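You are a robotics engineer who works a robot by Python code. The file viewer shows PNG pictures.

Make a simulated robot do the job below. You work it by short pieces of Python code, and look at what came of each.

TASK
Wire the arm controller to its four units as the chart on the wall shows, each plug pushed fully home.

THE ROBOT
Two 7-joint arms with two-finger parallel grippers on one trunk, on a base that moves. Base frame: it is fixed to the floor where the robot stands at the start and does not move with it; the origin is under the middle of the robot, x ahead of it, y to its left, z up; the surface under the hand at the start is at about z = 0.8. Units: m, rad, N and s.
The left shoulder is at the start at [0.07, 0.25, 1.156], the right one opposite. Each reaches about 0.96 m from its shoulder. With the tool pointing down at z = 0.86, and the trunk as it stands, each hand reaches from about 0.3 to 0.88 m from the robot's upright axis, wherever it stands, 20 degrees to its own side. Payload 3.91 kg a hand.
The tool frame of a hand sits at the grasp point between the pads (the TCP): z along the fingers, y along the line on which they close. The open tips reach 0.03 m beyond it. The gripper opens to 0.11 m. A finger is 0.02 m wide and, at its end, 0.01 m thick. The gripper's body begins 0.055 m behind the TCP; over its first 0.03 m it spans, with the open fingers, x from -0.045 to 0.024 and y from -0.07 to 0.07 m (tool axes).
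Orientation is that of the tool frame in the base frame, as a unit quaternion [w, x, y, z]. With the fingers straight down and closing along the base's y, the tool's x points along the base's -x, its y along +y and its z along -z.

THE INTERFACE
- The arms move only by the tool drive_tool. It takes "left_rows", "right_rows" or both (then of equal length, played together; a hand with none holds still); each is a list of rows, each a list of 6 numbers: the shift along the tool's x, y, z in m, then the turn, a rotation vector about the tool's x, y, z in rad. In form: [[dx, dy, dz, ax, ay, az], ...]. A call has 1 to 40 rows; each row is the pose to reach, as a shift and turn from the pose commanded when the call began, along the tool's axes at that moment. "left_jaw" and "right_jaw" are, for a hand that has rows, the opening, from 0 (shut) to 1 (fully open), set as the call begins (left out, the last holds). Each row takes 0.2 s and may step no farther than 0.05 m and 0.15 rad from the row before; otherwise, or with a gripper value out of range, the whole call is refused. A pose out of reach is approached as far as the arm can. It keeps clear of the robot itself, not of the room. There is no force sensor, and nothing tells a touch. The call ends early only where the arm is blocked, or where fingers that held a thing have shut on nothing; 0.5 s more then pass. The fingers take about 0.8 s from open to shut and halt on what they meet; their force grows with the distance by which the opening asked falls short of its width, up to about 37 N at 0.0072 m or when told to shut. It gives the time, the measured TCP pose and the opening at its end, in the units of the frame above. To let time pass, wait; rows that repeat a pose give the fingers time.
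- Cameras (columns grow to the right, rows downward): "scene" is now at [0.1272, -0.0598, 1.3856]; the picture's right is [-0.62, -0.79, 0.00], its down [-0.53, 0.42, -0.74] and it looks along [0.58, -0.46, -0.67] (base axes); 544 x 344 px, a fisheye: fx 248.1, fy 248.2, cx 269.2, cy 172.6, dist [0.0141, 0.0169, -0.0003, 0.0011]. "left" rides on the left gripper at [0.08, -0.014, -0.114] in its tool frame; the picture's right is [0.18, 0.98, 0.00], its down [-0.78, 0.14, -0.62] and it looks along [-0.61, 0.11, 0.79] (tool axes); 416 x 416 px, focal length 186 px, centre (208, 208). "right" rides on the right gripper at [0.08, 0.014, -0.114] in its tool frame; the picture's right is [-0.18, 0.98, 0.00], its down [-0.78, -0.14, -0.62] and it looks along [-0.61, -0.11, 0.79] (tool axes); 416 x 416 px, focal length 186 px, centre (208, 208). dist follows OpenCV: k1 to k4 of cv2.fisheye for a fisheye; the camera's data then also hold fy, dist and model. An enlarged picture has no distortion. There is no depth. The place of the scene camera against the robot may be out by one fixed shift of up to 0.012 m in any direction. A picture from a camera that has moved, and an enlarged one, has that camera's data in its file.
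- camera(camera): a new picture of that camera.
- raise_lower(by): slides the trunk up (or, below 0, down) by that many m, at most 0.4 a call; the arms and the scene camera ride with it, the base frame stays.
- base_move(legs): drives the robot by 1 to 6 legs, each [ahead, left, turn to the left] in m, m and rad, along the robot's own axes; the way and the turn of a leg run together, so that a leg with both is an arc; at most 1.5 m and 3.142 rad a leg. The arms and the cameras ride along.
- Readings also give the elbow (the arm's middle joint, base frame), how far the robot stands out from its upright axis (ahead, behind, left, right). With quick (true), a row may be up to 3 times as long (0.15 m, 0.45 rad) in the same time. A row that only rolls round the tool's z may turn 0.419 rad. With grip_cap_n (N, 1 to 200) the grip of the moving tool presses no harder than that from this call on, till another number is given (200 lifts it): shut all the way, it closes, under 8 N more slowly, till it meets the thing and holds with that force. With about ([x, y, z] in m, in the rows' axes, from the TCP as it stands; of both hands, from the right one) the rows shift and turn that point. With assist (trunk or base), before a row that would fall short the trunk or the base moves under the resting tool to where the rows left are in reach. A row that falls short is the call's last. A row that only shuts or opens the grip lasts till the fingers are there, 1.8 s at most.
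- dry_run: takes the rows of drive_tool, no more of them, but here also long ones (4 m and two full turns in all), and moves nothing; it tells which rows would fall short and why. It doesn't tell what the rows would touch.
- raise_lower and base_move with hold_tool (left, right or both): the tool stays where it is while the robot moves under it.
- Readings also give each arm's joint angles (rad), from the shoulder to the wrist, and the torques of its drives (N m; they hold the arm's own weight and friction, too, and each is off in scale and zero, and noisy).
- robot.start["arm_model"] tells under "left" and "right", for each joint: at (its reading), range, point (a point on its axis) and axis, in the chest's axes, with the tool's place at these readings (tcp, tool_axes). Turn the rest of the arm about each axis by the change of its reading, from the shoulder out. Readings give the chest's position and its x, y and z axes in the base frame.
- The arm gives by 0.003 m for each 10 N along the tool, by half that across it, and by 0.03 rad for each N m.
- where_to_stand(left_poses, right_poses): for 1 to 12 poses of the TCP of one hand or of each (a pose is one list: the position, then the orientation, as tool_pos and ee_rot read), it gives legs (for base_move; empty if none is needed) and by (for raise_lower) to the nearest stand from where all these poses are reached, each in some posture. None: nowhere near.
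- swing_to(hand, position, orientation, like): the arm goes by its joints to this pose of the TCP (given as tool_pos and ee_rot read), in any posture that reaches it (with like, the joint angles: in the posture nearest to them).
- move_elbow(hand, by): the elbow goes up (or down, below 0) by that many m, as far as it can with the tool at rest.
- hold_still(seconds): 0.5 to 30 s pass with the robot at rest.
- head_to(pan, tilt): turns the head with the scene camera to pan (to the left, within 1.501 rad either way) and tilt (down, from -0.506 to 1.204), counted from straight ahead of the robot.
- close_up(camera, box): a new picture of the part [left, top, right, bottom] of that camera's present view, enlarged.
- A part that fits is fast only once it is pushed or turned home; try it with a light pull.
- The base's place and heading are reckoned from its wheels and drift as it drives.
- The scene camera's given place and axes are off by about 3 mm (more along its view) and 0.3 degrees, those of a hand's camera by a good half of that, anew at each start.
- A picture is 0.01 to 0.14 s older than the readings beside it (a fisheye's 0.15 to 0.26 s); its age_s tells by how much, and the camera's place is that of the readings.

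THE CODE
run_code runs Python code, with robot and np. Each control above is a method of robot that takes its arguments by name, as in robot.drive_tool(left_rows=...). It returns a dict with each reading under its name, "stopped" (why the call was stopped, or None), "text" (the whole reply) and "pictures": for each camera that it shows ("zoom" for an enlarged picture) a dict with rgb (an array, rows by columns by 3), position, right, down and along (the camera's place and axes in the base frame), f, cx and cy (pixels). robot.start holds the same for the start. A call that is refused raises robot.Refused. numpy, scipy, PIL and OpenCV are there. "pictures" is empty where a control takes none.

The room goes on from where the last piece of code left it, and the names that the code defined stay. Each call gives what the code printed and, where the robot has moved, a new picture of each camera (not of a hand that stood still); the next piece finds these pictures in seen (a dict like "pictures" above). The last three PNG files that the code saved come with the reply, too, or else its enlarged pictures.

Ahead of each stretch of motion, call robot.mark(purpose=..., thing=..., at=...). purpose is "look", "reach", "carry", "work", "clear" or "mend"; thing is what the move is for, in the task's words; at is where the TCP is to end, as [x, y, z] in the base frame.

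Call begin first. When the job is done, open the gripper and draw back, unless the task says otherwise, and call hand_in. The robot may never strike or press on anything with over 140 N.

Request:
begin()

```text
The code runs in /workdir/runs/start0.
t: 0.0
left_tool_pos: [0.5447, -0.0585, 1.1686]
left_ee_rot: [0.001, 0.0, 1.0, 0.001]
left_gripper_width: 0.1098
left_joint angles: [1.791, 0.143, -1.319, 1.478, -1.374, 1.866, -1.751]
left_joint torques: [23.34, 1.54, 7.85, -1.52, 0.0, 0.0, 0.13]
left_elbow: [0.4615, 0.2882, 1.2466]
right_tool_pos: [0.4218, -0.5024, 1.1232]
right_ee_rot: [-0.001, -0.001, 1.0, 0.001]
right_gripper_width: 0.1098
right_joint angles: [0.136, 1.873, 0.084, 1.979, 1.934, -1.649, 0.415]
right_joint torques: [11.11, 20.2, 12.23, -3.34, 0.14, -0.04, 0.09]
right_elbow: [0.0752, -0.6301, 1.279]
trunk travel left (down, up): [-0.591, 0.349]
robot x, y, heading: [-0.0028, 0.0001, 0.001]
stands out: [0.59, 0.29, 0.358, 0.714]
chest position: [0.0037, -0.0019, 1.156]
chest axes: [[1.0, 0.0, -0.0033], [0.0, 1.0, 0.0019], [0.0033, -0.0019, 1.0]]
head pan, tilt: [-0.667, 0.735]
at 0 s; pictures: scene, right, left
```

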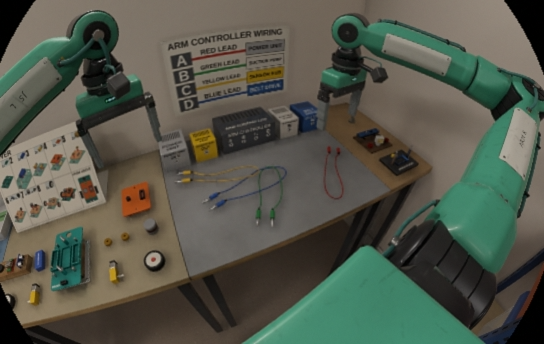

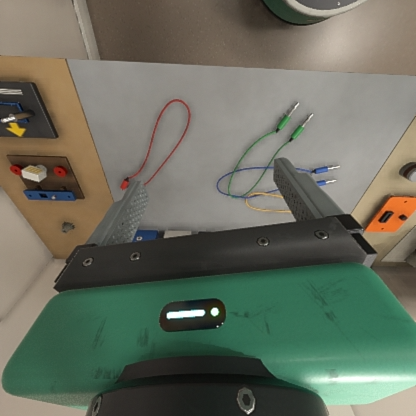

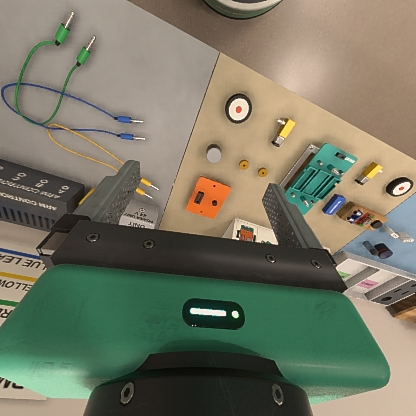

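```python
from PIL import Image
import cv2
print(robot.start.keys())
for k,p in robot.start['pictures'].items():
    print(k,{a:(b if a!='rgb' else b.shape) for a,b in p.items()})
print(robot.start['arm_model'])
def save(name,rgb): Image.fromarray(np.asarray(rgb).astype('uint8')).save(name)
Z={}
for n,b in dict(chart=[150,15,310,125],boxes=[150,90,330,180],leads=[160,130,360,240]).items():
    r=robot.close_up(camera='scene',box=b)
    Z[n]=r['pictures']['zoom']
    save(n+'.png',Z[n]['rgb'])
    print({a:(b if a!='rgb' else b.shape) for a,b in Z[n].items()})
print(r['text'])
```

```text
dict_keys(['stopped', 'text', 't', 'left_tool_pos', 'left_ee_rot', 'left_gripper_width', 'left_joint angles', 'left_joint torques', 'left_elbow', 'right_tool_pos', 'right_ee_rot', 'right_gripper_width', 'right_joint angles', 'right_joint torques', 'right_elbow', 'trunk travel left (down, up)', 'robot x, y, heading', 'stands out', 'chest position', 'chest axes', 'head pan, tilt', 'pictures', 'arm_model'])
scene {'position': array([ 0.1272, -0.0598,  1.3856]), 'right': array([-6.178e-01, -7.863e-01,  5.000e-04]), 'down': array([-0.5294,  0.4155, -0.7397]), 'along': array([ 0.5814, -0.4572, -0.673 ]), 'f': 248.1, 'cx': 269.2, 'cy': 172.6, 'fy': 248.2, 'dist': array([ 0.0141,  0.0169, -0.0003,  0.0011]), 'model': 'fisheye', 'age_s': 0.211, 'rgb': (344, 544, 3)}
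right {'position': array([ 0.3423, -0.4883,  1.2374]), 'right': array([0.1785, 0.984 , 0.0027]), 'down': array([ 0.7754, -0.1424,  0.6151]), 'along': array([ 0.6057, -0.1077, -0.7884]), 'f': 185.6, 'cx': 208.0, 'cy': 208.0, 'age_s': 0.096, 'rgb': (416, 416, 3)}
left {'position': array([ 0.4639, -0.0723,  1.2803]), 'right': array([-0.1778,  0.9841,  0.    ]), 'down': array([0.7749, 0.14  , 0.6165]), 'along': array([ 0.6067,  0.1096, -0.7873]), 'f': 185.6, 'cx': 208.0, 'cy': 208.0, 'age_s': 0.12, 'rgb': (416, 416, 3)}
{'left': {'at': [1.79141, 0.14294, -1.31999, 1.47742, -1.37375, 1.86523, -1.75057], 'range': [[-1.15192, 2.96706], [-0.40143, 2.56563], [-2.56563, 2.56563], [0.03491, 2.51327], [-2.86234, 2.86234], [-2.00713, 2.00713], [-3.00197, 3.00197]], 'point': [[0.0662, 0.1767, 0.0002], [0.0662, 0.2523, 0.0001], [0.182, 0.2694, 0.0264], [0.4539, 0.2902, 0.0933], [0.493, 0.1835, 0.1319], [0.5355, -0.0532, 0.2059], [0.5359, -0.0534, 0.1509]], 'axis': [[0.0, -1.0, 0.0019], [-0.222, 0.0019, 0.9751], [-0.9651, -0.1429, -0.2194], [0.2495, -0.2475, -0.9362], [-0.1691, 0.9408, -0.2937], [0.9839, 0.1787, 0.0058], [-0.0064, 0.0026, 1.0]], 'slides': [False, False, False, False, False, False, False], 'tcp': [0.5367, -0.0537, 0.0159], 'tool_axes': [[-1.0, 0.0001, -0.0064], [0.0001, 1.0, -0.0026], [0.0064, -0.0026, -1.0]]}, 'right': {'at': [0.13631, 1.87326, 0.08378, 1.97868, 1.93417, -1.64899, 0.41486], 'range': [[-1.15192, 2.96706], [-0.40143, 2.56563], [-2.56563, 2.56563], [0.03491, 2.51327], [-2.86234, 2.86234], [-2.00713, 2.00713], [-3.00197, 3.00197]], 'point': [[0.0662, -0.1721, 0.0009], [0.0662, -0.2477, 0.001], [0.0613, -0.3622, 0.0366], [0.0692, -0.6289, 0.1241], [0.1841, -0.5986, 0.141], [0.4136, -0.4975, 0.1616], [0.4139, -0.4977, 0.1066]], 'axis': [[0.0, -1.0, 0.0019], [-0.9903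, -0.0003, -0.1391], [-0.0414, -0.9541, 0.2968], [-0.2152, 0.2986, 0.9298], [0.912, 0.4018, 0.0821], [0.4028, -0.9153, 0.0049], [0.0056, -0.0029, -1.0]], 'slides': [False, False, False, False, False, False, False], 'tcp': [0.4147, -0.4981, -0.0284], 'tool_axes': [[-1.0, 0.0002, -0.0056], [0.0003, 1.0, -0.0029], [0.0056, -0.0029, -1.0]]}}
{'position': array([ 0.1272, -0.0598,  1.3856]), 'right': array([-6.178e-01, -7.863e-01,  5.000e-04]), 'down': array([-0.5294,  0.4155, -0.7397]), 'along': array([ 0.5814, -0.4572, -0.673 ]), 'f': 686.4, 'cx': 413.0, 'cy': 612.0, 'age_s': 0.211, 'rgb': (544, 544, 3)}
{'position': array([ 0.1272, -0.0598,  1.3856]), 'right': array([-6.178e-01, -7.863e-01,  5.000e-04]), 'down': array([-0.5294,  0.4155, -0.7397]), 'along': array([ 0.5814, -0.4572, -0.673 ]), 'f': 681.6, 'cx': 367.3, 'cy': 388.0, 'age_s': 0.211, 'rgb': (544, 544, 3)}
{'position': array([ 0.1272, -0.0598,  1.3856]), 'right': array([-6.178e-01, -7.863e-01,  5.000e-04]), 'down': array([-0.5294,  0.4155, -0.7397]), 'along': array([ 0.5814, -0.4572, -0.673 ]), 'f': 623.2, 'cx': 299.5, 'cy': 236.9, 'age_s': 0.211, 'rgb': (544, 544, 3)}
2.51 times; it has an f, cx and cy of its own
at 0 s; pictures: chart.png, boxes.png, leads.png
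```

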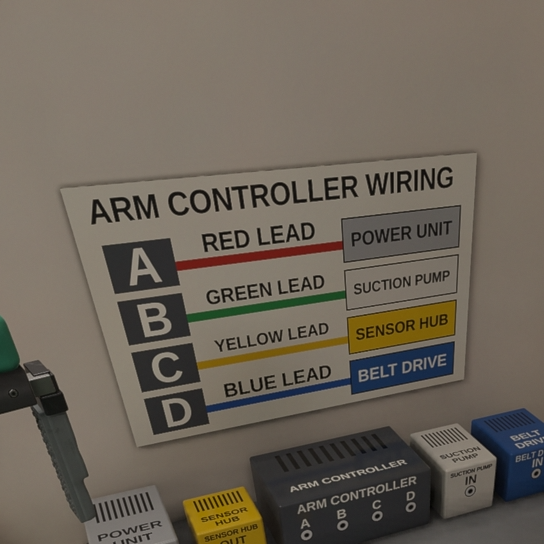

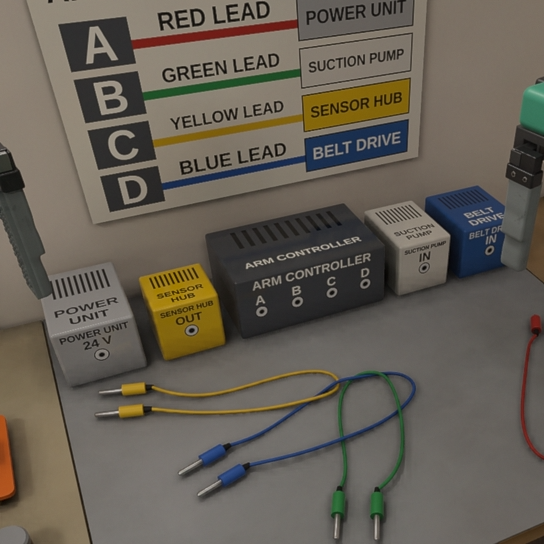

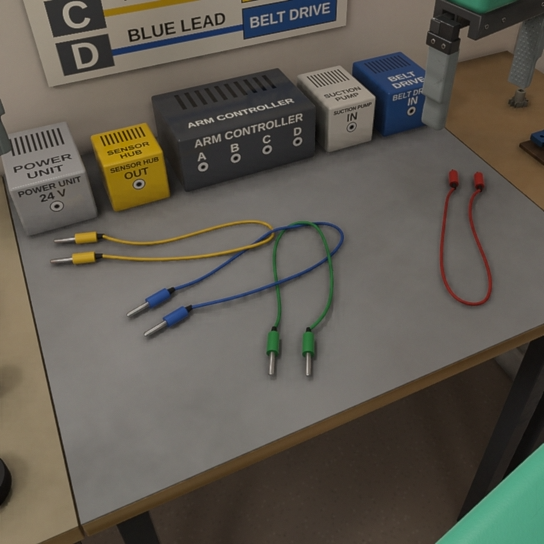

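```python
def zoom(cam,box,name=None):
    r=robot.close_up(camera=cam,box=list(box))
    p=r['pictures']['zoom']
    if name:
        Z[name]=p; save(name+'.png',p['rgb'])
    return p
zoom('scene',[155,120,225,190],'s1')
zoom('scene',[212,98,282,168],'s2')
zoom('scene',[265,90,335,160],'s3')
```

```text
at 0 s; pictures: s1.png, s2.png, s3.png
```

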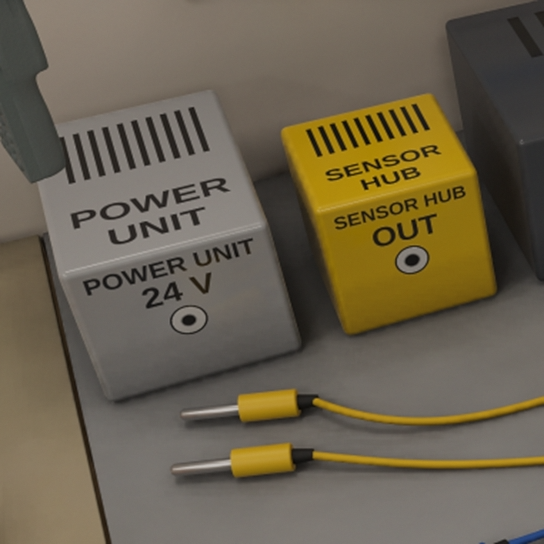

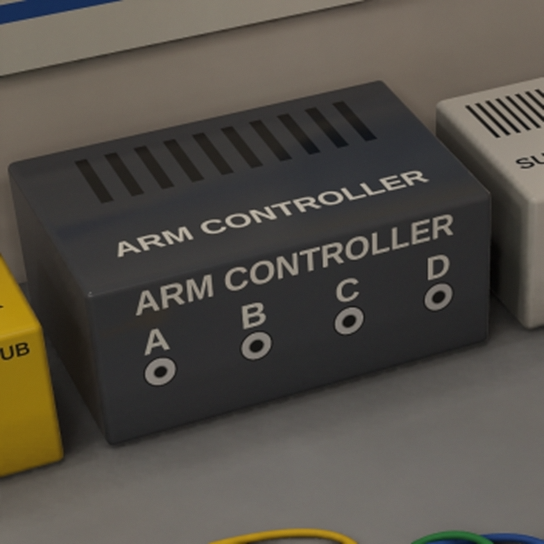

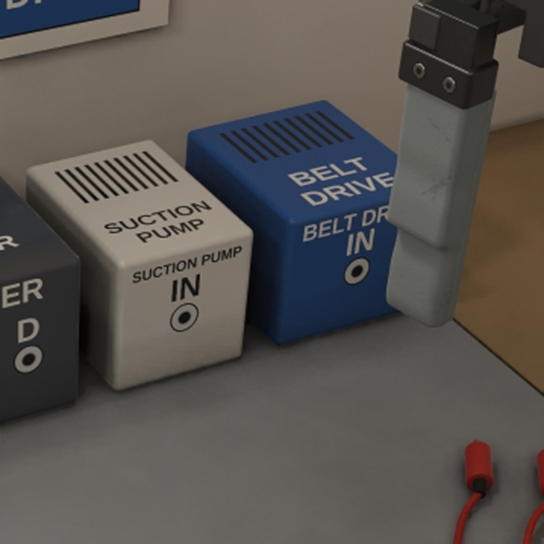

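```python
zoom('left',[0,0,180,180],'l1')
zoom('left',[0,90,180,270],'l2')
zoom('right',[200,80,360,240],'r1')
```

```text
at 0 s; pictures: l1.png, l2.png, r1.png
```

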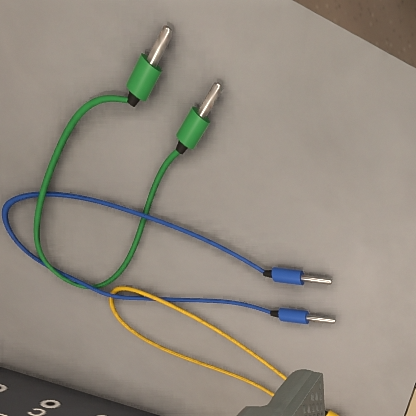

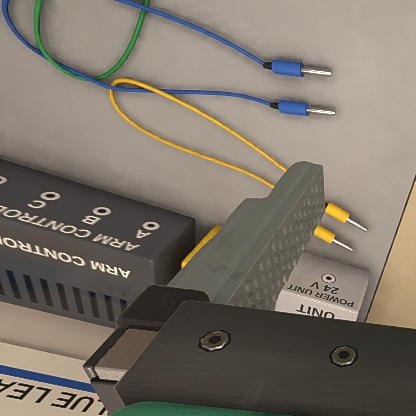

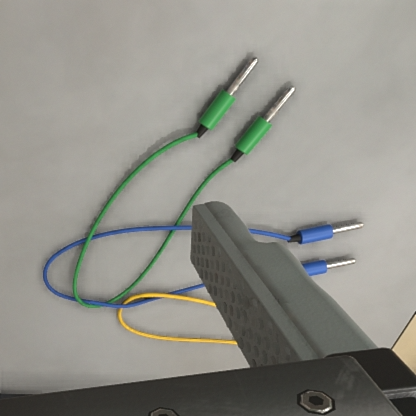

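```python
zoom('scene',[245,155,295,205],'x1')
zoom('left',[0,70,80,150],'x2')
zoom('scene',[312,130,352,170],'red')
```

```text
at 0 s; pictures: x1.png, x2.png, red.png
```

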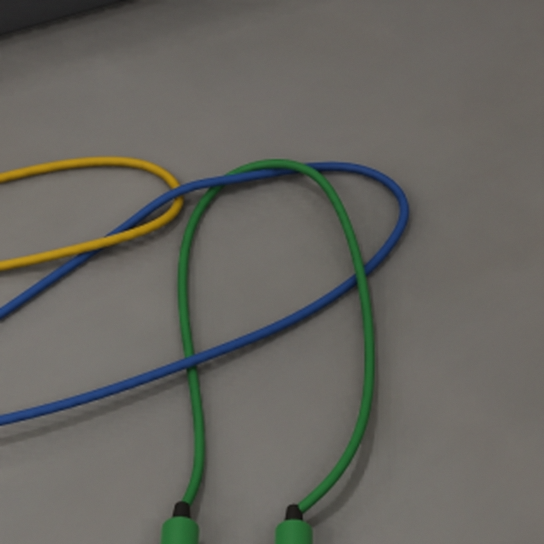

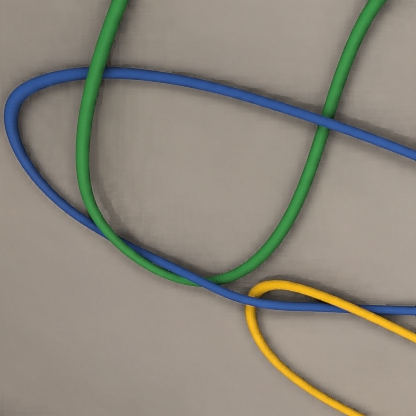

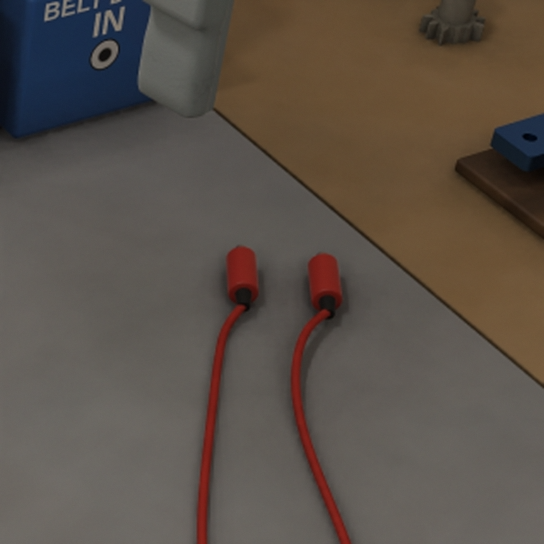

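```python
zoom('right',[100,150,170,220],'rred')
zoom('right',[270,90,350,200],'r2')
zoom('scene',[195,180,285,235],'s4')
```

```text
at 0 s; pictures: rred.png, r2.png, s4.png
```

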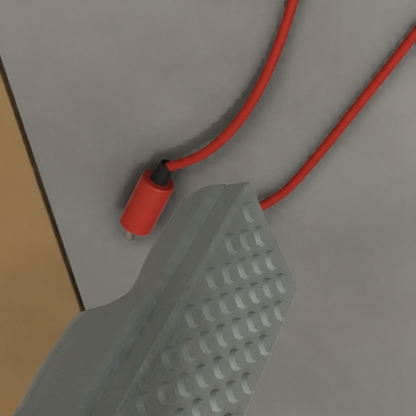

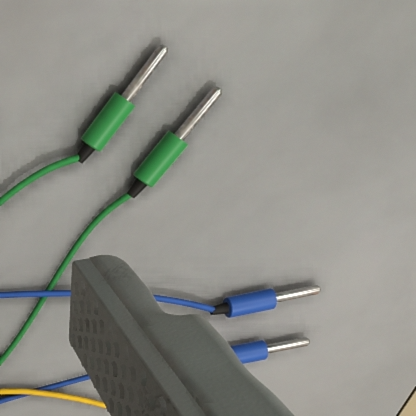

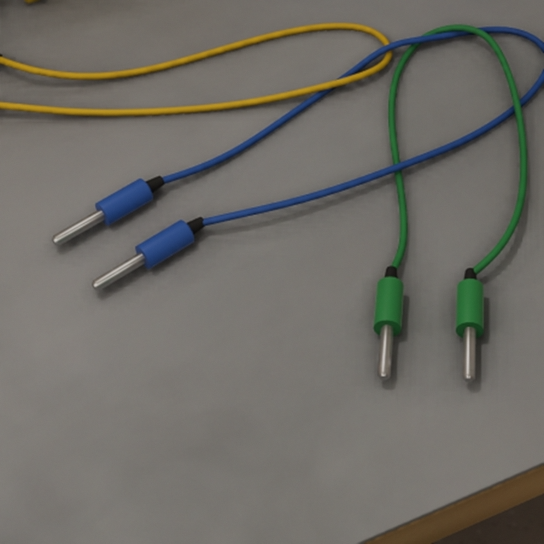

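```python
np.set_printoptions(precision=4,suppress=True,linewidth=160)
def ray(p,u,v):
    if isinstance(p,str): p=Z[p]
    d=np.array(p['along'])+np.array(p['right'])*(u-p['cx'])/p['f']+np.array(p['down'])*(v-p['cy'])/p.get('fy',p['f'])
    return np.array(p['position']),d/np.linalg.norm(d)
def tri(*obs):
    A=np.zeros((3,3));b=np.zeros(3);rs=[ray(*o) for o in obs]
    for o,d in rs:
        M=np.eye(3)-np.outer(d,d);A+=M;b+=M@o
    x=np.linalg.solve(A,b)
    return x,np.array([np.linalg.norm(np.cross(x-o,d)) for o,d in rs])
def onz(p,u,v,z):
    o,d=ray(p,u,v);return o+d*(z-o[2])/d[2]
def onx(p,u,v,x):
    o,d=ray(p,u,v);return o+d*(x-o[0])/d[0]
def proj(p,X):
    if isinstance(p,str): p=Z[p]
    d=np.array(X)-p['position'];z=d@p['along']
    return np.stack([p['cx']+p['f']*(d@p['right'])/z,p['cy']+p.get('fy',p['f'])*(d@p['down'])/z],-1)
print('G right tip',tri(('s4',470,379),('r2',165,47),('l1',168,26)),tri(('r2',165,47),('l1',168,26)))
print('G left tip',tri(('s4',384,379),('r2',220,89),('l1',219,82)),tri(('r2',220,89),('l1',219,82)))
print('G right tail',tri(('s4',471,270),('r2',82,160),('l1',131,105)))
print('G left tail',tri(('s4',392,268),('r2',132,195),('l1',178,152)))
print('B near tip',tri(('s4',94,286),('r2',320,289),('l1',332,281)),tri(('r2',320,289),('l1',332,281)))
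print('B far tip',tri(('s4',55,241),('r2',310,341),('l1',336,320)),tri(('r2',310,341),('l1',336,320)))
print('B near tail',tri(('s4',203,221),('r2',213,311),('l1',263,272)))
print('B far tail',tri(('s4',163,180),('l1',270,313)))
print('Y near tip',tri(('s1',171,470),('l2',368,231)))
print('Y far tip',tri(('s1',180,415),('l2',353,250)))
print('A',tri(('s2',160,371),('l2',151,226)))
print('B',tri(('s2',256,346),('l2',101,211)))
print('C',tri(('s2',348,321),('l2',48,195)))
print('P',tri(('s1',189,320),('l2',329,278)))
```

```text
G right tip (array([ 0.4372, -0.3177,  0.8125]), array([0.0018, 0.0012, 0.0009])) (array([ 0.4364, -0.3184,  0.8116]), array([0.0002, 0.0002]))
G left tip (array([ 0.4632, -0.2856,  0.8123]), array([0.0015, 0.0008, 0.001 ])) (array([ 0.4626, -0.2862,  0.8119]), array([0.0005, 0.0005]))
G right tail (array([ 0.4893, -0.3593,  0.8127]), array([0.0012, 0.0015, 0.0004]))
G left tail (array([ 0.5152, -0.3286,  0.8127]), array([0.0014, 0.0013, 0.0005]))
B near tip (array([ 0.5988, -0.202 ,  0.8129]), array([0.0011, 0.0006, 0.0012])) (array([ 0.5987, -0.202 ,  0.8118]), array([0.0007, 0.0007]))
B far tip (array([ 0.6379, -0.1995,  0.8133]), array([0.0011, 0.0007, 0.0017])) (array([ 0.6381, -0.1991,  0.8119]), array([0.001, 0.001]))
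B near tail (array([ 0.6024, -0.2688,  0.8133]), array([0.0012, 0.0007, 0.0011]))
B far tail (array([ 0.6406, -0.2657,  0.8155]), array([0.0003, 0.0003]))
Y near tip (array([ 0.7787, -0.1612,  0.8191]), array([0.0004, 0.0004]))
Y far tip (array([ 0.8095, -0.1791,  0.8223]), array([0.0002, 0.0002]))
A (array([ 0.7959, -0.4061,  0.8502]), array([0.0005, 0.0005]))
B (array([ 0.7835, -0.455 ,  0.8514]), array([0., 0.]))
C (array([ 0.7696, -0.5022,  0.8544]), array([0.0003, 0.0003]))
P (array([ 0.8364, -0.2026,  0.8528]), array([0.0005, 0.0005]))
at 0 s; pictures: none, as the robot has not moved
```

```python
zoom('scene',[130,70,400,290],'wide')
def topview(p,z,x0=0.25,x1=1.0,y0=-0.95,y1=0.0,s=1000,name='top.png'):
    if isinstance(p,str): p=Z[p]
    xs=np.arange(x1,x0,-1/s);ys=np.arange(y1,y0,-1/s)
    X,Y=np.meshgrid(xs,ys,indexing='ij')
    uv=proj(p,np.stack([X,Y,np.full_like(X,z)],-1)).astype('float32')
    im=cv2.remap(np.ascontiguousarray(p['rgb']).astype('uint8'),uv[...,0],uv[...,1],cv2.INTER_CUBIC)
    for x in np.arange(np.ceil(x0*10)/10,x1,0.1):
        r=int((x1-x)*s);cv2.line(im,(0,r),(im.shape[1],r),(255,255,255),1);cv2.putText(im,'%.1f'%x,(2,r-2),0,0.45,(255,255,0),1)
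    for y in np.arange(np.ceil(y0*10)/10,y1,0.1):
        c=int((y1-y)*s);cv2.line(im,(c,0),(c,im.shape[0]),(255,255,255),1);cv2.putText(im,'%.1f'%y,(c+2,12),0,0.45,(255,255,0),1)
    save(name,im);return im
topview('wide',0.808)
for n,(p,u,v) in dict(P=('s1',189,320),S=('s1',412,260),A=('s2',160,371),B=('s2',256,346),C=('s2',348,321),D=('s2',438,297),U=('s3',184,317),T=('s3',357,271)).items():
    print(n,onz(p,u,v,0.85))
for n,(p,u,v) in dict(P1=('s1',112,402),P2=('s1',302,347),S1=('s1',348,335),S2=('s1',497,293),C1=('s2',111,447),C2=('s2',488,341),U1=('s3',116,391),U2=('s3',243,356),T1=('s3',279,346)).items():
    print(n,onz(p,u,v,0.804))
print(onz('red',240,250,.812),onz('red',245,305,.812),onz('red',323,257,.812),onz('red',329,313,.812))
print(tri(('red',329,313),('rred',166,163)))
print(onz('s1',171,470,.812),onz('s1',313,455,.812),onz('s1',180,415,.812),onz('s1',317,401,.812))
```

```text
P [ 0.8405 -0.2039  0.85  ]
S [ 0.8163 -0.3138  0.85  ]
A [ 0.7967 -0.4068  0.85  ]
B [ 0.7852 -0.4561  0.85  ]
C [ 0.7745 -0.5055  0.85  ]
D [ 0.7634 -0.5553  0.85  ]
U [ 0.7431 -0.6485  0.85  ]
T [ 0.7185 -0.7581  0.85  ]
P1 [ 0.8626 -0.1596  0.804 ]
P2 [ 0.8432 -0.2545  0.804 ]
S1 [ 0.8373 -0.2781  0.804 ]
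S2 [ 0.8198 -0.3585  0.804 ]
C1 [ 0.8132 -0.3822  0.804 ]
C2 [ 0.7671 -0.5929  0.804 ]
U1 [ 0.762  -0.6175  0.804 ]
U2 [ 0.7437 -0.6982  0.804 ]
T1 [ 0.7384 -0.7219  0.804 ]
[ 0.5955 -0.7299  0.812 ] [ 0.5654 -0.6994  0.812 ] [ 0.5675 -0.7566  0.812 ] [ 0.5377 -0.7251  0.812 ]
(array([ 0.5402, -0.7347,  0.8042]), array([0.003, 0.003]))
[ 0.7869 -0.1629  0.812 ] [ 0.7543 -0.2212  0.812 ] [ 0.822  -0.1815  0.812 ] [ 0.7895 -0.2398  0.812 ]
at 0 s; pictures: wide.png, top.png
```

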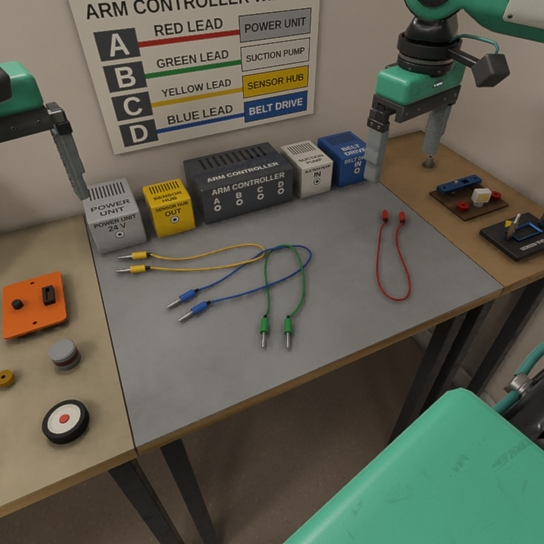

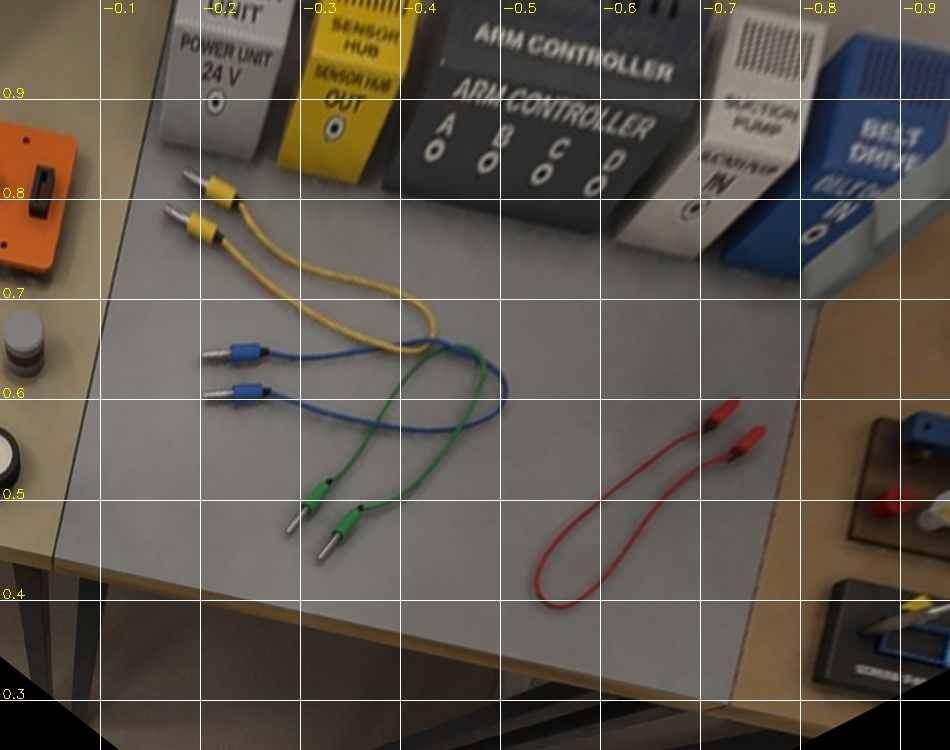

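```python
from scipy.spatial.transform import Rotation as Rot, Slerp
from scipy.optimize import least_squares
hd=np.radians(-12.4); n=np.array([np.cos(hd),np.sin(hd),0]); tl=np.array([-n[1],n[0],0]); up=np.array([0,0,1.])
def onplane(p,u,v,nn,c):
    o,d=ray(p,u,v);return o+d*(c-o@nn)/(d@nn)
for c in (0.866,0.875):
  print(c)
  for k,o in dict(Pt1=('s1',63,275),Pt2=('s1',265,222),Pb=('s1',112,402),P=('s1',189,320),St=('s1',316,212),S=('s1',412,260),Ct=('s2',90,294),Cb=('s2',111,447),A=('s2',160,371),Ut=('s3',120,264),Tt=('s3',289,221),Pl=('l2',329,278),Al=('l2',151,226)).items():
    print(k,onplane(*o,n,c))
im=Z['rred']['rgb'][140:300,70:230].astype(float); im=np.clip((im-80)*3.5,0,255)
im2=Z['red']['rgb'][180:340,200:360].astype(float); im2=np.clip((im2-60)*4,0,255)
save('enh.png',cv2.resize(np.hstack([im,im2]),None,fx=3,fy=3))
print(onz(robot.start['pictures']['right'],310,24,0.1),onz(robot.start['pictures']['left'],240,18,0.1))
zoom('scene',[305,50,395,140],'g1');zoom('scene',[65,55,185,175],'g2')
```

```text
0.866
Pt1 [ 0.8518 -0.1587  0.8931]
Pt2 [ 0.8316 -0.2507  0.894 ]
Pb [ 0.8519 -0.1582  0.8125]
P [ 0.8418 -0.2042  0.849 ]
St [ 0.8263 -0.2747  0.8923]
S [ 0.8176 -0.3143  0.849 ]
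Ct [ 0.8034 -0.3789  0.9031]
Cb [ 0.8037 -0.3777  0.8121]
A [ 0.7972 -0.407   0.8496]
Ut [ 0.7528 -0.6089  0.8931]
Tt [ 0.7305 -0.7105  0.893 ]
Pl [ 0.8418 -0.204   0.8464]
Al [ 0.7972 -0.4071  0.8482]
0.875
Pt1 [ 0.8607 -0.1599  0.887 ]
Pt2 [ 0.8403 -0.2531  0.8879]
Pb [ 0.8609 -0.1594  0.8054]
P [ 0.8506 -0.206   0.8424]
St [ 0.8349 -0.2773  0.8862]
S [ 0.8261 -0.3175  0.8424]
Ct [ 0.8117 -0.3828  0.8972]
Cb [ 0.812  -0.3816  0.8051]
A [ 0.8055 -0.4113  0.843 ]
Ut [ 0.7605 -0.6157  0.887 ]
Tt [ 0.7379 -0.7185  0.8869]
Pl [ 0.8504 -0.207   0.8366]
Al [ 0.8047 -0.4147  0.8384]
[ 0.2894 -0.0207  0.1   ] [0.2831 0.0408 0.1   ]
at 0 s; pictures: enh.png, g1.png, g2.png
```

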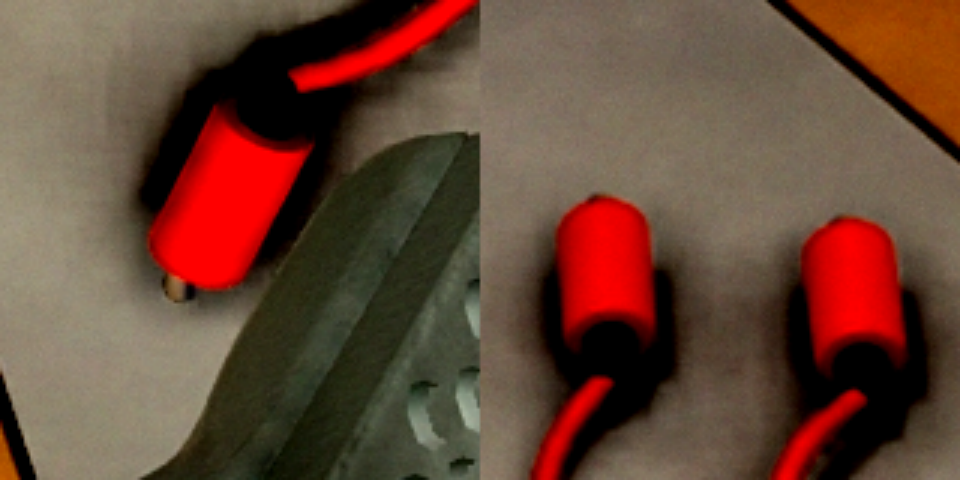

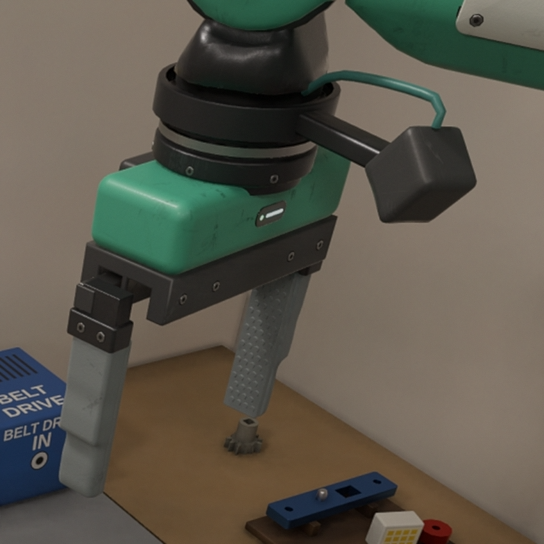

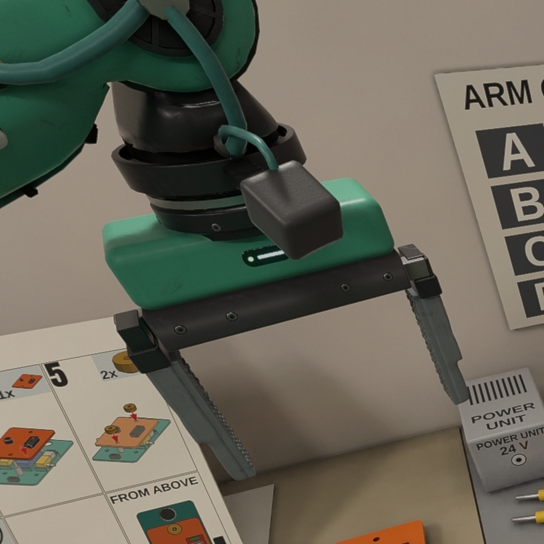

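```python
AM=robot.start['arm_model']
def fk(side,q,full=False):
    m=AM[side];R=np.eye(3);t=np.zeros(3);pts=[]
    for i in range(7):
        a=np.array(m['axis'][i]);a=a/np.linalg.norm(a);p=np.array(m['point'][i])
        pts.append(R@p+t)
        Ri=Rot.from_rotvec(a*(q[i]-m['at'][i])).as_matrix()
        t=R@(p-Ri@p)+t;R=R@Ri
    P=R@np.array(m['tcp'])+t;RR=R@np.array(m['tool_axes']).T
    return (P,RR,pts) if full else (P,RR)
def ik(side,P,R,q0,w=0.01):
    rg=np.array(AM[side]['range'])
    def f(q):
        p,r=fk(side,q)
        return np.r_[(p-P)*10,Rot.from_matrix(r@R.T).as_rotvec()*2,w*(q-q0)]
    s=least_squares(f,np.clip(q0,rg[:,0]+.02,rg[:,1]-.02),bounds=(rg[:,0]+.01,rg[:,1]-.01))
    return s.x,np.linalg.norm(s.fun[:6])
R0=np.diag([-1.,1,-1])
def Rtool(head,tilt=0,roll=0):
    # head: heading of the plug's pin (deg); tilt: fingers lean toward the pin; roll about the pin's axis
    return Rot.from_euler('z',head,degrees=True).as_matrix()@Rot.from_euler('x',roll,degrees=True).as_matrix()@Rot.from_euler('y',-tilt,degrees=True).as_matrix()@R0
print(Rtool(0,25))
poses=[('Gr',(0.471,-0.345,.835),141),('U',(0.70,-0.64,.87),-12),('Bn',(0.601,-0.246,.835),93),('T',(0.70,-0.755,.87),-12),('Bf',(0.639,-0.243,.835),93),('D',(0.745,-0.55,.87),-12),('Gl',(0.497,-0.314,.835),141),('B',(0.765,-0.455,.87),-12),('Yn',(0.768,-0.197,.835),61),('C',(0.755,-0.5,.87),-12),('Yf',(0.803,-0.215,.835),61),('S',(0.80,-0.31,.87),-12),('Rr',(0.554,-0.743,.835),-46),('P',(0.825,-0.2,.87),-12)]
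for (bx,by,bh) in [(0,0,0),(0.08,-0.15,-12.4),(0.06,-0.25,-12.4),(0.09,-0.08,-12.4)]:
    Rb=Rot.from_euler('z',bh,degrees=True).as_matrix();cb=np.array([bx,by,1.156])
    q=np.array(AM['right']['at']);print(bx,by,bh)
    for nm,P,h in poses:
        q,e=ik('right',Rb.T@(np.array(P)-cb),Rb.T@Rtool(h,0 if nm in('Yf','S') else 25),q)
        print('  ',nm,np.round(q,2),round(e,3),np.round(Rb@fk('right',q,True)[2][3]+cb,2))
```

```text
[[-0.9063  0.      0.4226]
 [ 0.      1.      0.    ]
 [-0.4226  0.     -0.9063]]
0 0 0
   Gr [ 0.55  0.95 -0.6   1.79  1.5  -1.86 -1.83] 0.0 [ 0.21 -0.57  0.96]
   U [ 0.75  0.83 -0.26  1.09  0.79 -1.37  0.02] 0.0 [ 0.27 -0.54  0.97]
   Bn [ 0.66  0.64 -0.55  1.6   1.26 -1.67 -1.06] 0.0 [ 0.28 -0.48  0.91]
   T [ 1.03  0.87 -0.46  0.58  0.95 -1.2  -0.31] 0.0 [ 0.3  -0.55  1.04]
   Bf [ 0.81  0.65 -0.74  1.46  1.35 -1.57 -1.09] 0.0 [ 0.31 -0.48  0.95]
   D [ 0.86  0.77 -0.5   1.12  0.8  -1.35  0.22] 0.0 [ 0.3  -0.52  0.98]
   Gl [ 0.65  0.87 -0.68  1.74  1.48 -1.86 -1.8 ] 0.0 [ 0.24 -0.55  0.95]
   B [ 0.82  0.56 -0.34  1.2   0.55 -1.48  0.27] 0.0 [ 0.33 -0.45  0.94]
   Yn [ 0.9   0.3  -0.51  1.09  0.9  -1.5  -0.75] 0.0 [ 0.38 -0.36  0.93]
   C [ 0.79  0.56 -0.21  1.17  0.51 -1.49  0.16] 0.0 [ 0.32 -0.46  0.93]
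   Yf [ 1.15  0.1  -0.54  0.58  0.53 -1.65 -0.87] 0.0 [ 0.44 -0.28  1.01]
   S [ 1.14  0.19 -0.32  0.65  0.38 -1.75  0.25] 0.0 [ 0.43 -0.32  1.01]
   Rr [ 0.39  0.67  0.42  1.32  0.29 -1.55  0.25] 0.0 [ 0.2  -0.5   0.88]
   P [ 0.92 -0.02 -0.15  1.01 -0.03 -1.52  0.34] 0.0 [ 0.4  -0.24  0.93]
0.08 -0.15 -12.4
   Gr [ 0.72  0.55 -0.92  1.95  1.39 -1.88 -1.48] 0.0 [ 0.28 -0.65  0.9 ]
   U [ 0.67  0.5  -0.33  1.53  0.55 -1.61  0.26] 0.0 [ 0.28 -0.64  0.89]
   Bn [ 0.68  0.21 -0.77  1.69  1.02 -1.74 -0.84] 0.0 [ 0.33 -0.53  0.86]
   T [ 0.73  0.59 -0.25  1.31  0.63 -1.51  0.05] 0.0 [ 0.28 -0.67  0.92]
   Bf [ 0.74  0.16 -0.76  1.55  1.02 -1.72 -0.9 ] 0.0 [ 0.35 -0.51  0.87]
   D [ 0.72  0.27 -0.34  1.46  0.35 -1.65  0.29] 0.0 [ 0.33 -0.56  0.88]
   Gl [ 0.67  0.38 -0.83  1.86  1.28 -2.   -1.5 ] 0.0 [ 0.3  -0.59  0.87]
   B [ 0.75  0.12 -0.41  1.44  0.23 -1.68  0.38] 0.0 [ 0.36 -0.51  0.88]
   Yn [ 0.83 -0.13 -0.6   1.14  0.63 -1.54 -0.6 ] 0.0 [ 0.4  -0.41  0.9 ]
   C [ 0.7   0.09 -0.24  1.46  0.15 -1.7   0.23] 0.0 [ 0.35 -0.5   0.87]
   Yf [ 1.09 -0.35 -0.48  0.59  0.27 -1.69 -0.72] 0.0 [ 0.45 -0.34  1.  ]
   S [ 1.01 -0.29 -0.21  0.83  0.04 -1.87  0.36] 0.0 [ 0.44 -0.36  0.97]
   Rr [ 0.38  0.2   0.31  1.78 -0.04 -1.79  0.22] 0.0 [ 0.23 -0.53  0.8 ]
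   P [ 0.89 -0.39 -0.43  0.96 -0.13 -1.54  0.55] 0.0 [ 0.42 -0.31  0.94]
0.06 -0.25 -12.4
   Gr [-1.14  2.56  0.77  2.16  2.12 -0.58 -1.58] 1.198 [ 0.33 -0.78  1.29]
   U [-1.14  2.56  0.62  1.66  1.43 -0.55  1.15] 0.327 [ 0.33 -0.78  1.28]
   Bn [-1.14  2.56  0.85  2.1   1.94 -0.32 -0.66] 2.052 [ 0.34 -0.78  1.29]
   T [-1.14  2.56  0.46  1.46  1.79 -0.46  0.73] 0.071 [ 0.33 -0.78  1.28]
   Bf [-1.14  2.56  0.85  2.05  2.   -0.32 -0.73] 2.227 [ 0.34 -0.78  1.29]
   D [-1.14  2.56  0.73  1.73  1.36 -0.53  1.24] 0.948 [ 0.33 -0.78  1.29]
   Gl [-1.14  2.56  0.81  2.15  2.13 -0.55 -1.58] 1.478 [ 0.33 -0.78  1.29]
   B [-1.14  2.56  0.81  1.81  1.3  -0.51  1.34] 1.516 [ 0.33 -0.78  1.29]
   Yn [-1.14  2.56  0.9   1.96  1.7  -0.25 -0.  ] 3.083 [ 0.34 -0.78  1.29]
   C [-1.14  2.56  0.77  1.77  1.33 -0.53  1.3 ] 1.234 [ 0.33 -0.78  1.29]
   Yf [-1.14  2.56  0.93  1.91  1.72 -0.44 -0.07] 3.419 [ 0.34 -0.78  1.29]
   S [-1.14  2.56  0.92  1.83  1.78 -0.53  1.1 ] 2.687 [ 0.34 -0.78  1.29]
   Rr [-1.14  2.35  0.53  1.88  1.1  -0.85  1.88] 0.0 [ 0.28 -0.83  1.26]
   P [-1.14  2.56  0.97  1.93  1.24 -0.42  1.48] 3.382 [ 0.34 -0.78  1.29]
0.09 -0.08 -12.4
   Gr [ 0.66  0.69 -0.83  1.97  1.43 -1.9  -1.61] 0.0 [ 0.25 -0.62  0.92]
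   U [ 0.68  0.59 -0.28  1.44  0.63 -1.55  0.16] 0.0 [ 0.28 -0.6   0.91]
   Bn [ 0.66  0.34 -0.71  1.75  1.1  -1.75 -0.91] 0.0 [ 0.32 -0.51  0.87]
   T [ 0.79  0.68 -0.29  1.15  0.75 -1.43 -0.06] 0.0 [ 0.28 -0.63  0.95]
   Bf [ 0.75  0.32 -0.76  1.61  1.13 -1.7  -0.94] 0.0 [ 0.34 -0.5   0.89]
   D [ 0.74  0.42 -0.36  1.42  0.5  -1.59  0.26] 0.0 [ 0.32 -0.55  0.9 ]
   Gl [ 0.64  0.53 -0.76  1.89  1.34 -2.   -1.6 ] 0.0 [ 0.28 -0.57  0.88]
   B [ 0.73  0.22 -0.35  1.44  0.31 -1.66  0.3 ] 0.0 [ 0.36 -0.47  0.88]
   Yn [ 0.8  -0.01 -0.57  1.25  0.7  -1.59 -0.64] 0.0 [ 0.4  -0.39  0.89]
   C [ 0.7   0.21 -0.2   1.44  0.25 -1.67  0.16] 0.0 [ 0.35 -0.47  0.87]
   Yf [ 1.02 -0.19 -0.55  0.81  0.38 -1.78 -0.74] 0.0 [ 0.45 -0.32  0.97]
   S [ 0.98 -0.16 -0.25  0.93  0.13 -1.92  0.31] 0.0 [ 0.45 -0.34  0.95]
   Rr [ 0.4   0.34  0.35  1.66  0.09 -1.73  0.19] 0.0 [ 0.23 -0.51  0.82]
   P [ 0.8  -0.37 -0.26  1.13 -0.23 -1.58  0.37] 0.0 [ 0.41 -0.25  0.91]
at 0 s; pictures: none, as the robot has not moved
```

```python
def quat2R(q): return Rot.from_quat([q[1],q[2],q[3],q[0]]).as_matrix()
def R2quat(R):
    q=Rot.from_matrix(R).as_quat();return [q[3],q[0],q[1],q[2]]
S=robot.start
r=robot.camera(camera='right');print(r['text']);print(r.keys())
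P0=np.array(S['right_tool_pos']);Rr0=quat2R(S['right_ee_rot'])
p=r['pictures']['right']
print(p['position'],Rr0.T@(p['position']-P0),Rr0.T@p['right'],Rr0.T@p['down'],Rr0.T@p['along'])
a=zoom('right',[95,170,165,240],'f0L');b=zoom('right',[262,148,332,218],'f0R')
def overlay(p,pts,name,scale=2,lines=()):
    if isinstance(p,str): p=Z[p]
    im=cv2.resize(np.ascontiguousarray(p['rgb']).astype('uint8'),None,fx=scale,fy=scale,interpolation=cv2.INTER_CUBIC)
    for X in pts:
        u=(proj(p,X))*scale;cv2.drawMarker(im,(int(round(u[0])),int(round(u[1]))),(255,0,255),cv2.MARKER_CROSS,11,1)
    for L in lines:
        u=(proj(p,np.array(L)))*scale;cv2.polylines(im,[np.round(u*16).astype('int32')],False,(0,255,255),1,cv2.LINE_AA,4)
    if name: save(name,im)
    return im
def padlines(P,R,w):
    return [[P+R@np.array(v) for v in [(-.01,s*w/2,-0.02),(-.01,s*w/2,.03),(.01,s*w/2,.03),(.01,s*w/2,-.02)]] for s in(-1,1)]
save('fing.png',np.hstack([overlay(k,[],None,2,padlines(P0,Rr0,0.11)) for k in('f0L','f0R')]))
```

```text
taken
dict_keys(['stopped', 'text', 'taken', 'pictures'])
[ 0.3423 -0.4883  1.2374] [ 0.0797  0.0145 -0.114 ] [-0.1805  0.9836 -0.0011] [-0.7739 -0.1427 -0.6169] [-0.6071 -0.1105  0.787 ]
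at 0 s; pictures: f0L.png, f0R.png, fing.png
```

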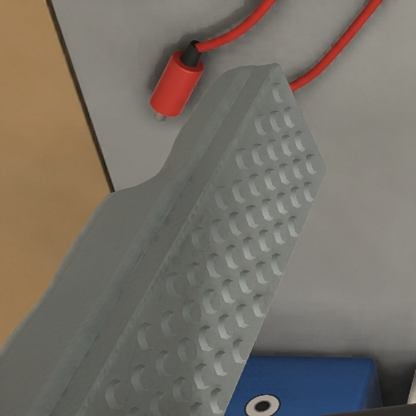

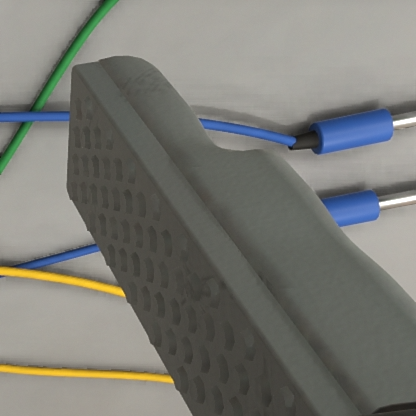

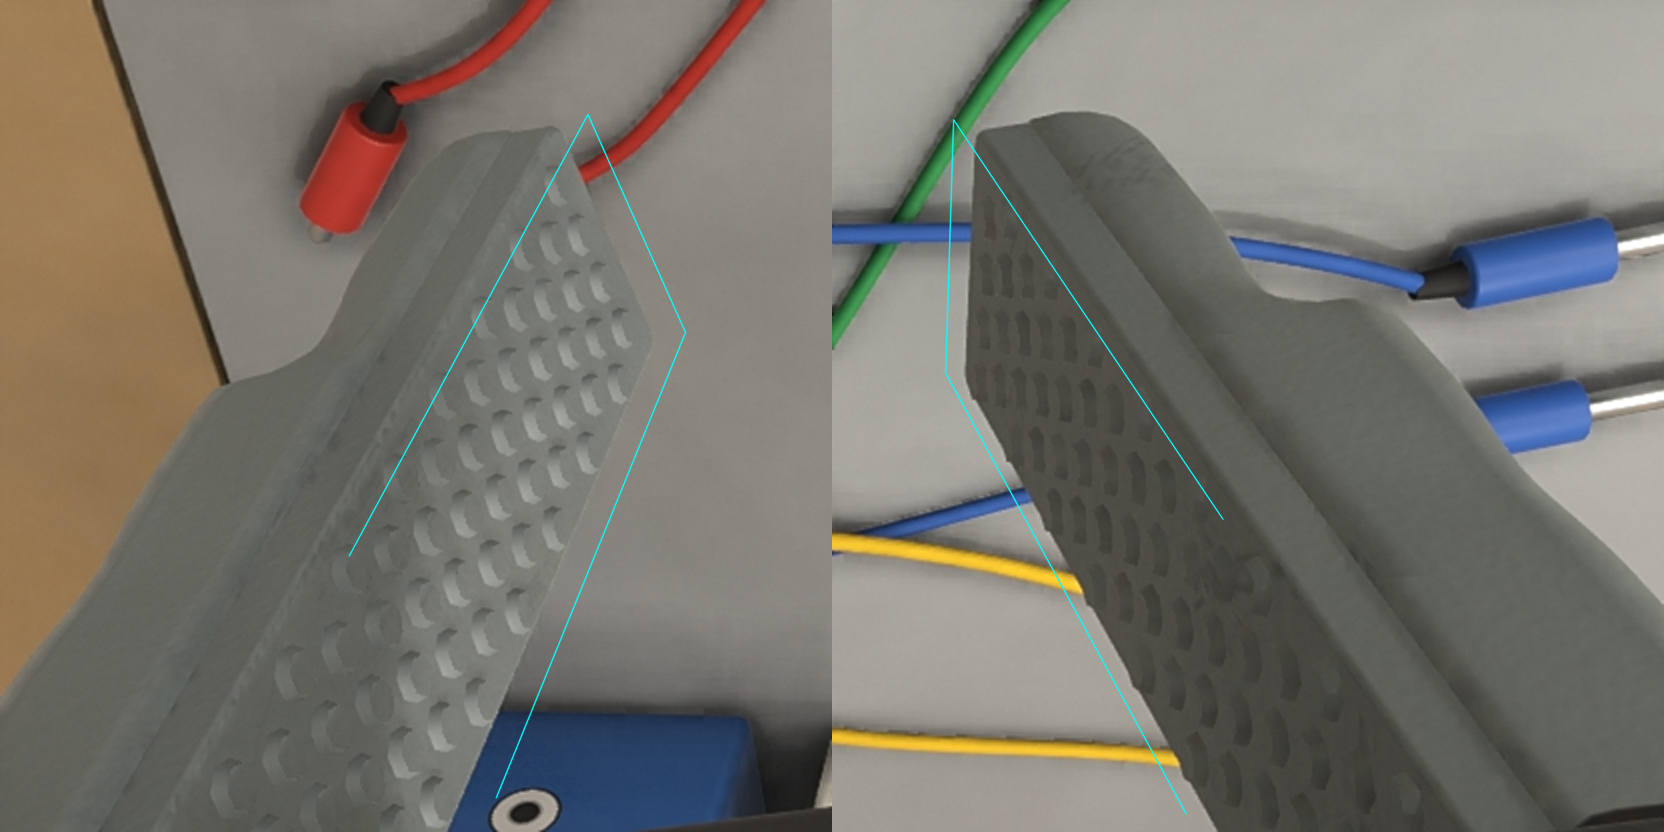

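```python
from scipy.interpolate import CubicSpline, BSpline
ST=dict(robot.start);LOG=[]
def cur(side='right'): return np.array(ST[side+'_tool_pos']),quat2R(ST[side+'_ee_rot'])
def dense(P,R,wps,blend=0.04,N=400):
    # polyline through waypoints with rounded corners; orientation slerped along the way
    Ps=[P]+[np.array(w[0],float) for w in wps];Rs=[R]+[w[1] for w in wps]
    L=[max(np.linalg.norm(Ps[i+1]-Ps[i]),0.3*Rot.from_matrix(Rs[i].T@Rs[i+1]).magnitude(),1e-5) for i in range(len(wps))]
    s=np.r_[0,np.cumsum(L)];u=np.linspace(0,s[-1],N)
    qs=Rot.from_matrix(np.array(Rs));sl=Slerp(s,qs)
    lin=lambda x:np.array([np.interp(x,s,np.array(Ps)[:,k]) for k in range(3)])
    X=lin(u).T;Q=sl(np.clip(u,0,s[-1])).as_matrix()
    for i in range(1,len(Ps)-1):
        b=min(blend,L[i-1]*(0.5 if i>1 else 0.7),L[i]*(0.5 if i<len(Ps)-2 else 0.7))
        A,B=lin(s[i]-b),lin(s[i]+b);ra=(qs[i].inv()*sl(s[i]-b)).as_rotvec();rb=(qs[i].inv()*sl(s[i]+b)).as_rotvec()
        for j in np.where(abs(u-s[i])<b)[0]:
            t=(u[j]-s[i]+b)/(2*b)
            X[j]=(1-t)**2*A+2*t*(1-t)*Ps[i]+t*t*B
            Q[j]=(qs[i]*Rot.from_rotvec((1-t)**2*ra+t*t*rb)).as_matrix()
    return X,Q
def plan(wps,side='right',v=0.04,w=0.135,blend=0.04,start=None,nmin=1):
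    P,R=start or cur(side)
    X,Q=dense(P,R,wps,blend)
    dq=(Rot.from_matrix(Q[:-1]).inv()*Rot.from_matrix(Q[1:])).magnitude()
    c=np.r_[0,np.cumsum(np.maximum(np.linalg.norm(np.diff(X,axis=0),axis=1)/v,dq/w))]
    m=max(nmin,int(np.ceil(c[-1])))
    while True:
        st=np.array([min(1,(i+1)/2.5,(m-i)/2.5) for i in range(m)])
        if st.sum()>=c[-1]: break
        m+=1
    cc=np.cumsum(st)/st.sum()*c[-1];idx=np.interp(cc,c,np.arange(len(c)));idx[-1]=len(c)-1
    Xs=np.array([np.interp(idx,np.arange(len(c)),X[:,k]) for k in range(3)]).T
    Qs=Slerp(np.arange(len(c)),Rot.from_matrix(Q))(idx).as_matrix()
    return [[float(a) for a in np.r_[R.T@(x-P),Rot.from_matrix(R.T@q).as_rotvec()]] for x,q in zip(Xs,Qs)]
def hrp(R):
    e=Rot.from_matrix(R@R0.T).as_euler('ZXY',degrees=True);return np.array([e[0],-e[2],e[1]])
def upd(r,side='right'):
    ST.update({k:v for k,v in r.items() if k!='pictures'});LOG.append({k:v for k,v in r.items() if k!='pictures'})
    P,R=cur(side)
    print('t',r['t'],'stopped',r['stopped'],'P',P,'head,tilt,roll',hrp(R).round(2),'w',r[side+'_gripper_width'])
    print('   q',r[side+'_joint angles'],'tau',r[side+'_joint torques'],'elbow',r[side+'_elbow'],'chest',r['chest position'])
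    return r
def drive(rows,jaw=None,side='right',**k):
    a={side+'_rows':rows}
    if jaw is not None: a[side+'_jaw']=jaw
    return upd(robot.drive_tool(**a,**k),side)
def shot(cam,X,half,name):
    # enlarged picture centred on the base-frame point X
    p=robot.camera(camera=cam)['pictures'][cam]
    if cam=='scene':
        d=np.array(X)-p['position'];c=np.array([d@p['right'],d@p['down'],d@p['along']])
        uv=cv2.fisheye.projectPoints(c.reshape(1,1,3),np.zeros(3),np.zeros(3),np.array([[p['f'],0,p['cx']],[0,p['fy'],p['cy']],[0,0,1]]),np.array(p['dist']))[0].ravel()
    else: uv=proj(p,X)
    H,W=p['rgb'].shape[:2]
    u=int(np.clip(round(uv[0]),half,W-half));v=int(np.clip(round(uv[1]),half,H-half))
    z=zoom(cam,[u-half,v-half,u+half,v+half],name)
    z['P'],z['R']=cur('left' if cam=='left' else 'right');z['w']=ST['right_gripper_width'];z['cam']=cam
    return z
for k in ('r1','r2','rred','f0L','f0R'): Z[k]['P'],Z[k]['R']=cur();Z[k]['cam']='right'
def hv(h): return np.array([np.cos(np.radians(h)),np.sin(np.radians(h)),0])
tip=np.array([0.4366,-0.3182,0.812]);h=141.4
G=tip-hv(h)*(0.028+0.025)+up*0.0255
pre=G+up*0.06
rows=plan([(pre,Rtool(h,20))]);print(len(rows),pre)
print(robot.dry_run(right_rows=rows)['text'])
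```

```text
20 [ 0.478  -0.3513  0.8975]
every row is in reach
at 0 s; pictures: scene
```

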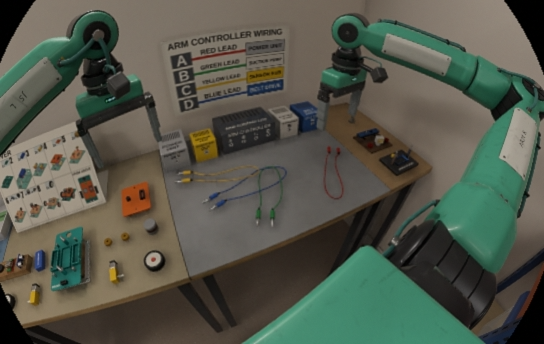

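```python
robot.mark(purpose='reach',thing='green lead, first plug',at=G.tolist())
drive(rows,jaw=0.3)
shot('right',tip-hv(h)*0.033,40,'g1a')
P,R=cur()
shot('right',P+R@np.array([0,0,0.025]),36,'f1')
save('fing.png',overlay('f1',[],None,2,padlines(P,R,ST['right_gripper_width'])))
overlay('g1a',[tip,tip-hv(h)*0.0667],'g1a.png')
```

```text
t 5.2 stopped None P [ 0.4756 -0.3496  0.8991] head,tilt,roll [141.13  19.74   0.13] w 0.0328
   q [-0.958, 2.162, 0.541, 1.906, 2.129, -1.103, -1.951] tau [20.66, 7.63, 11.3, -1.37, 0.43, -0.29, 0.07] elbow [0.2693, -0.5752, 1.2746] chest [0.0043, -0.0025, 1.1571]
at 5 s; pictures: scene, right, f1.png, fing.png, g1a.png
```

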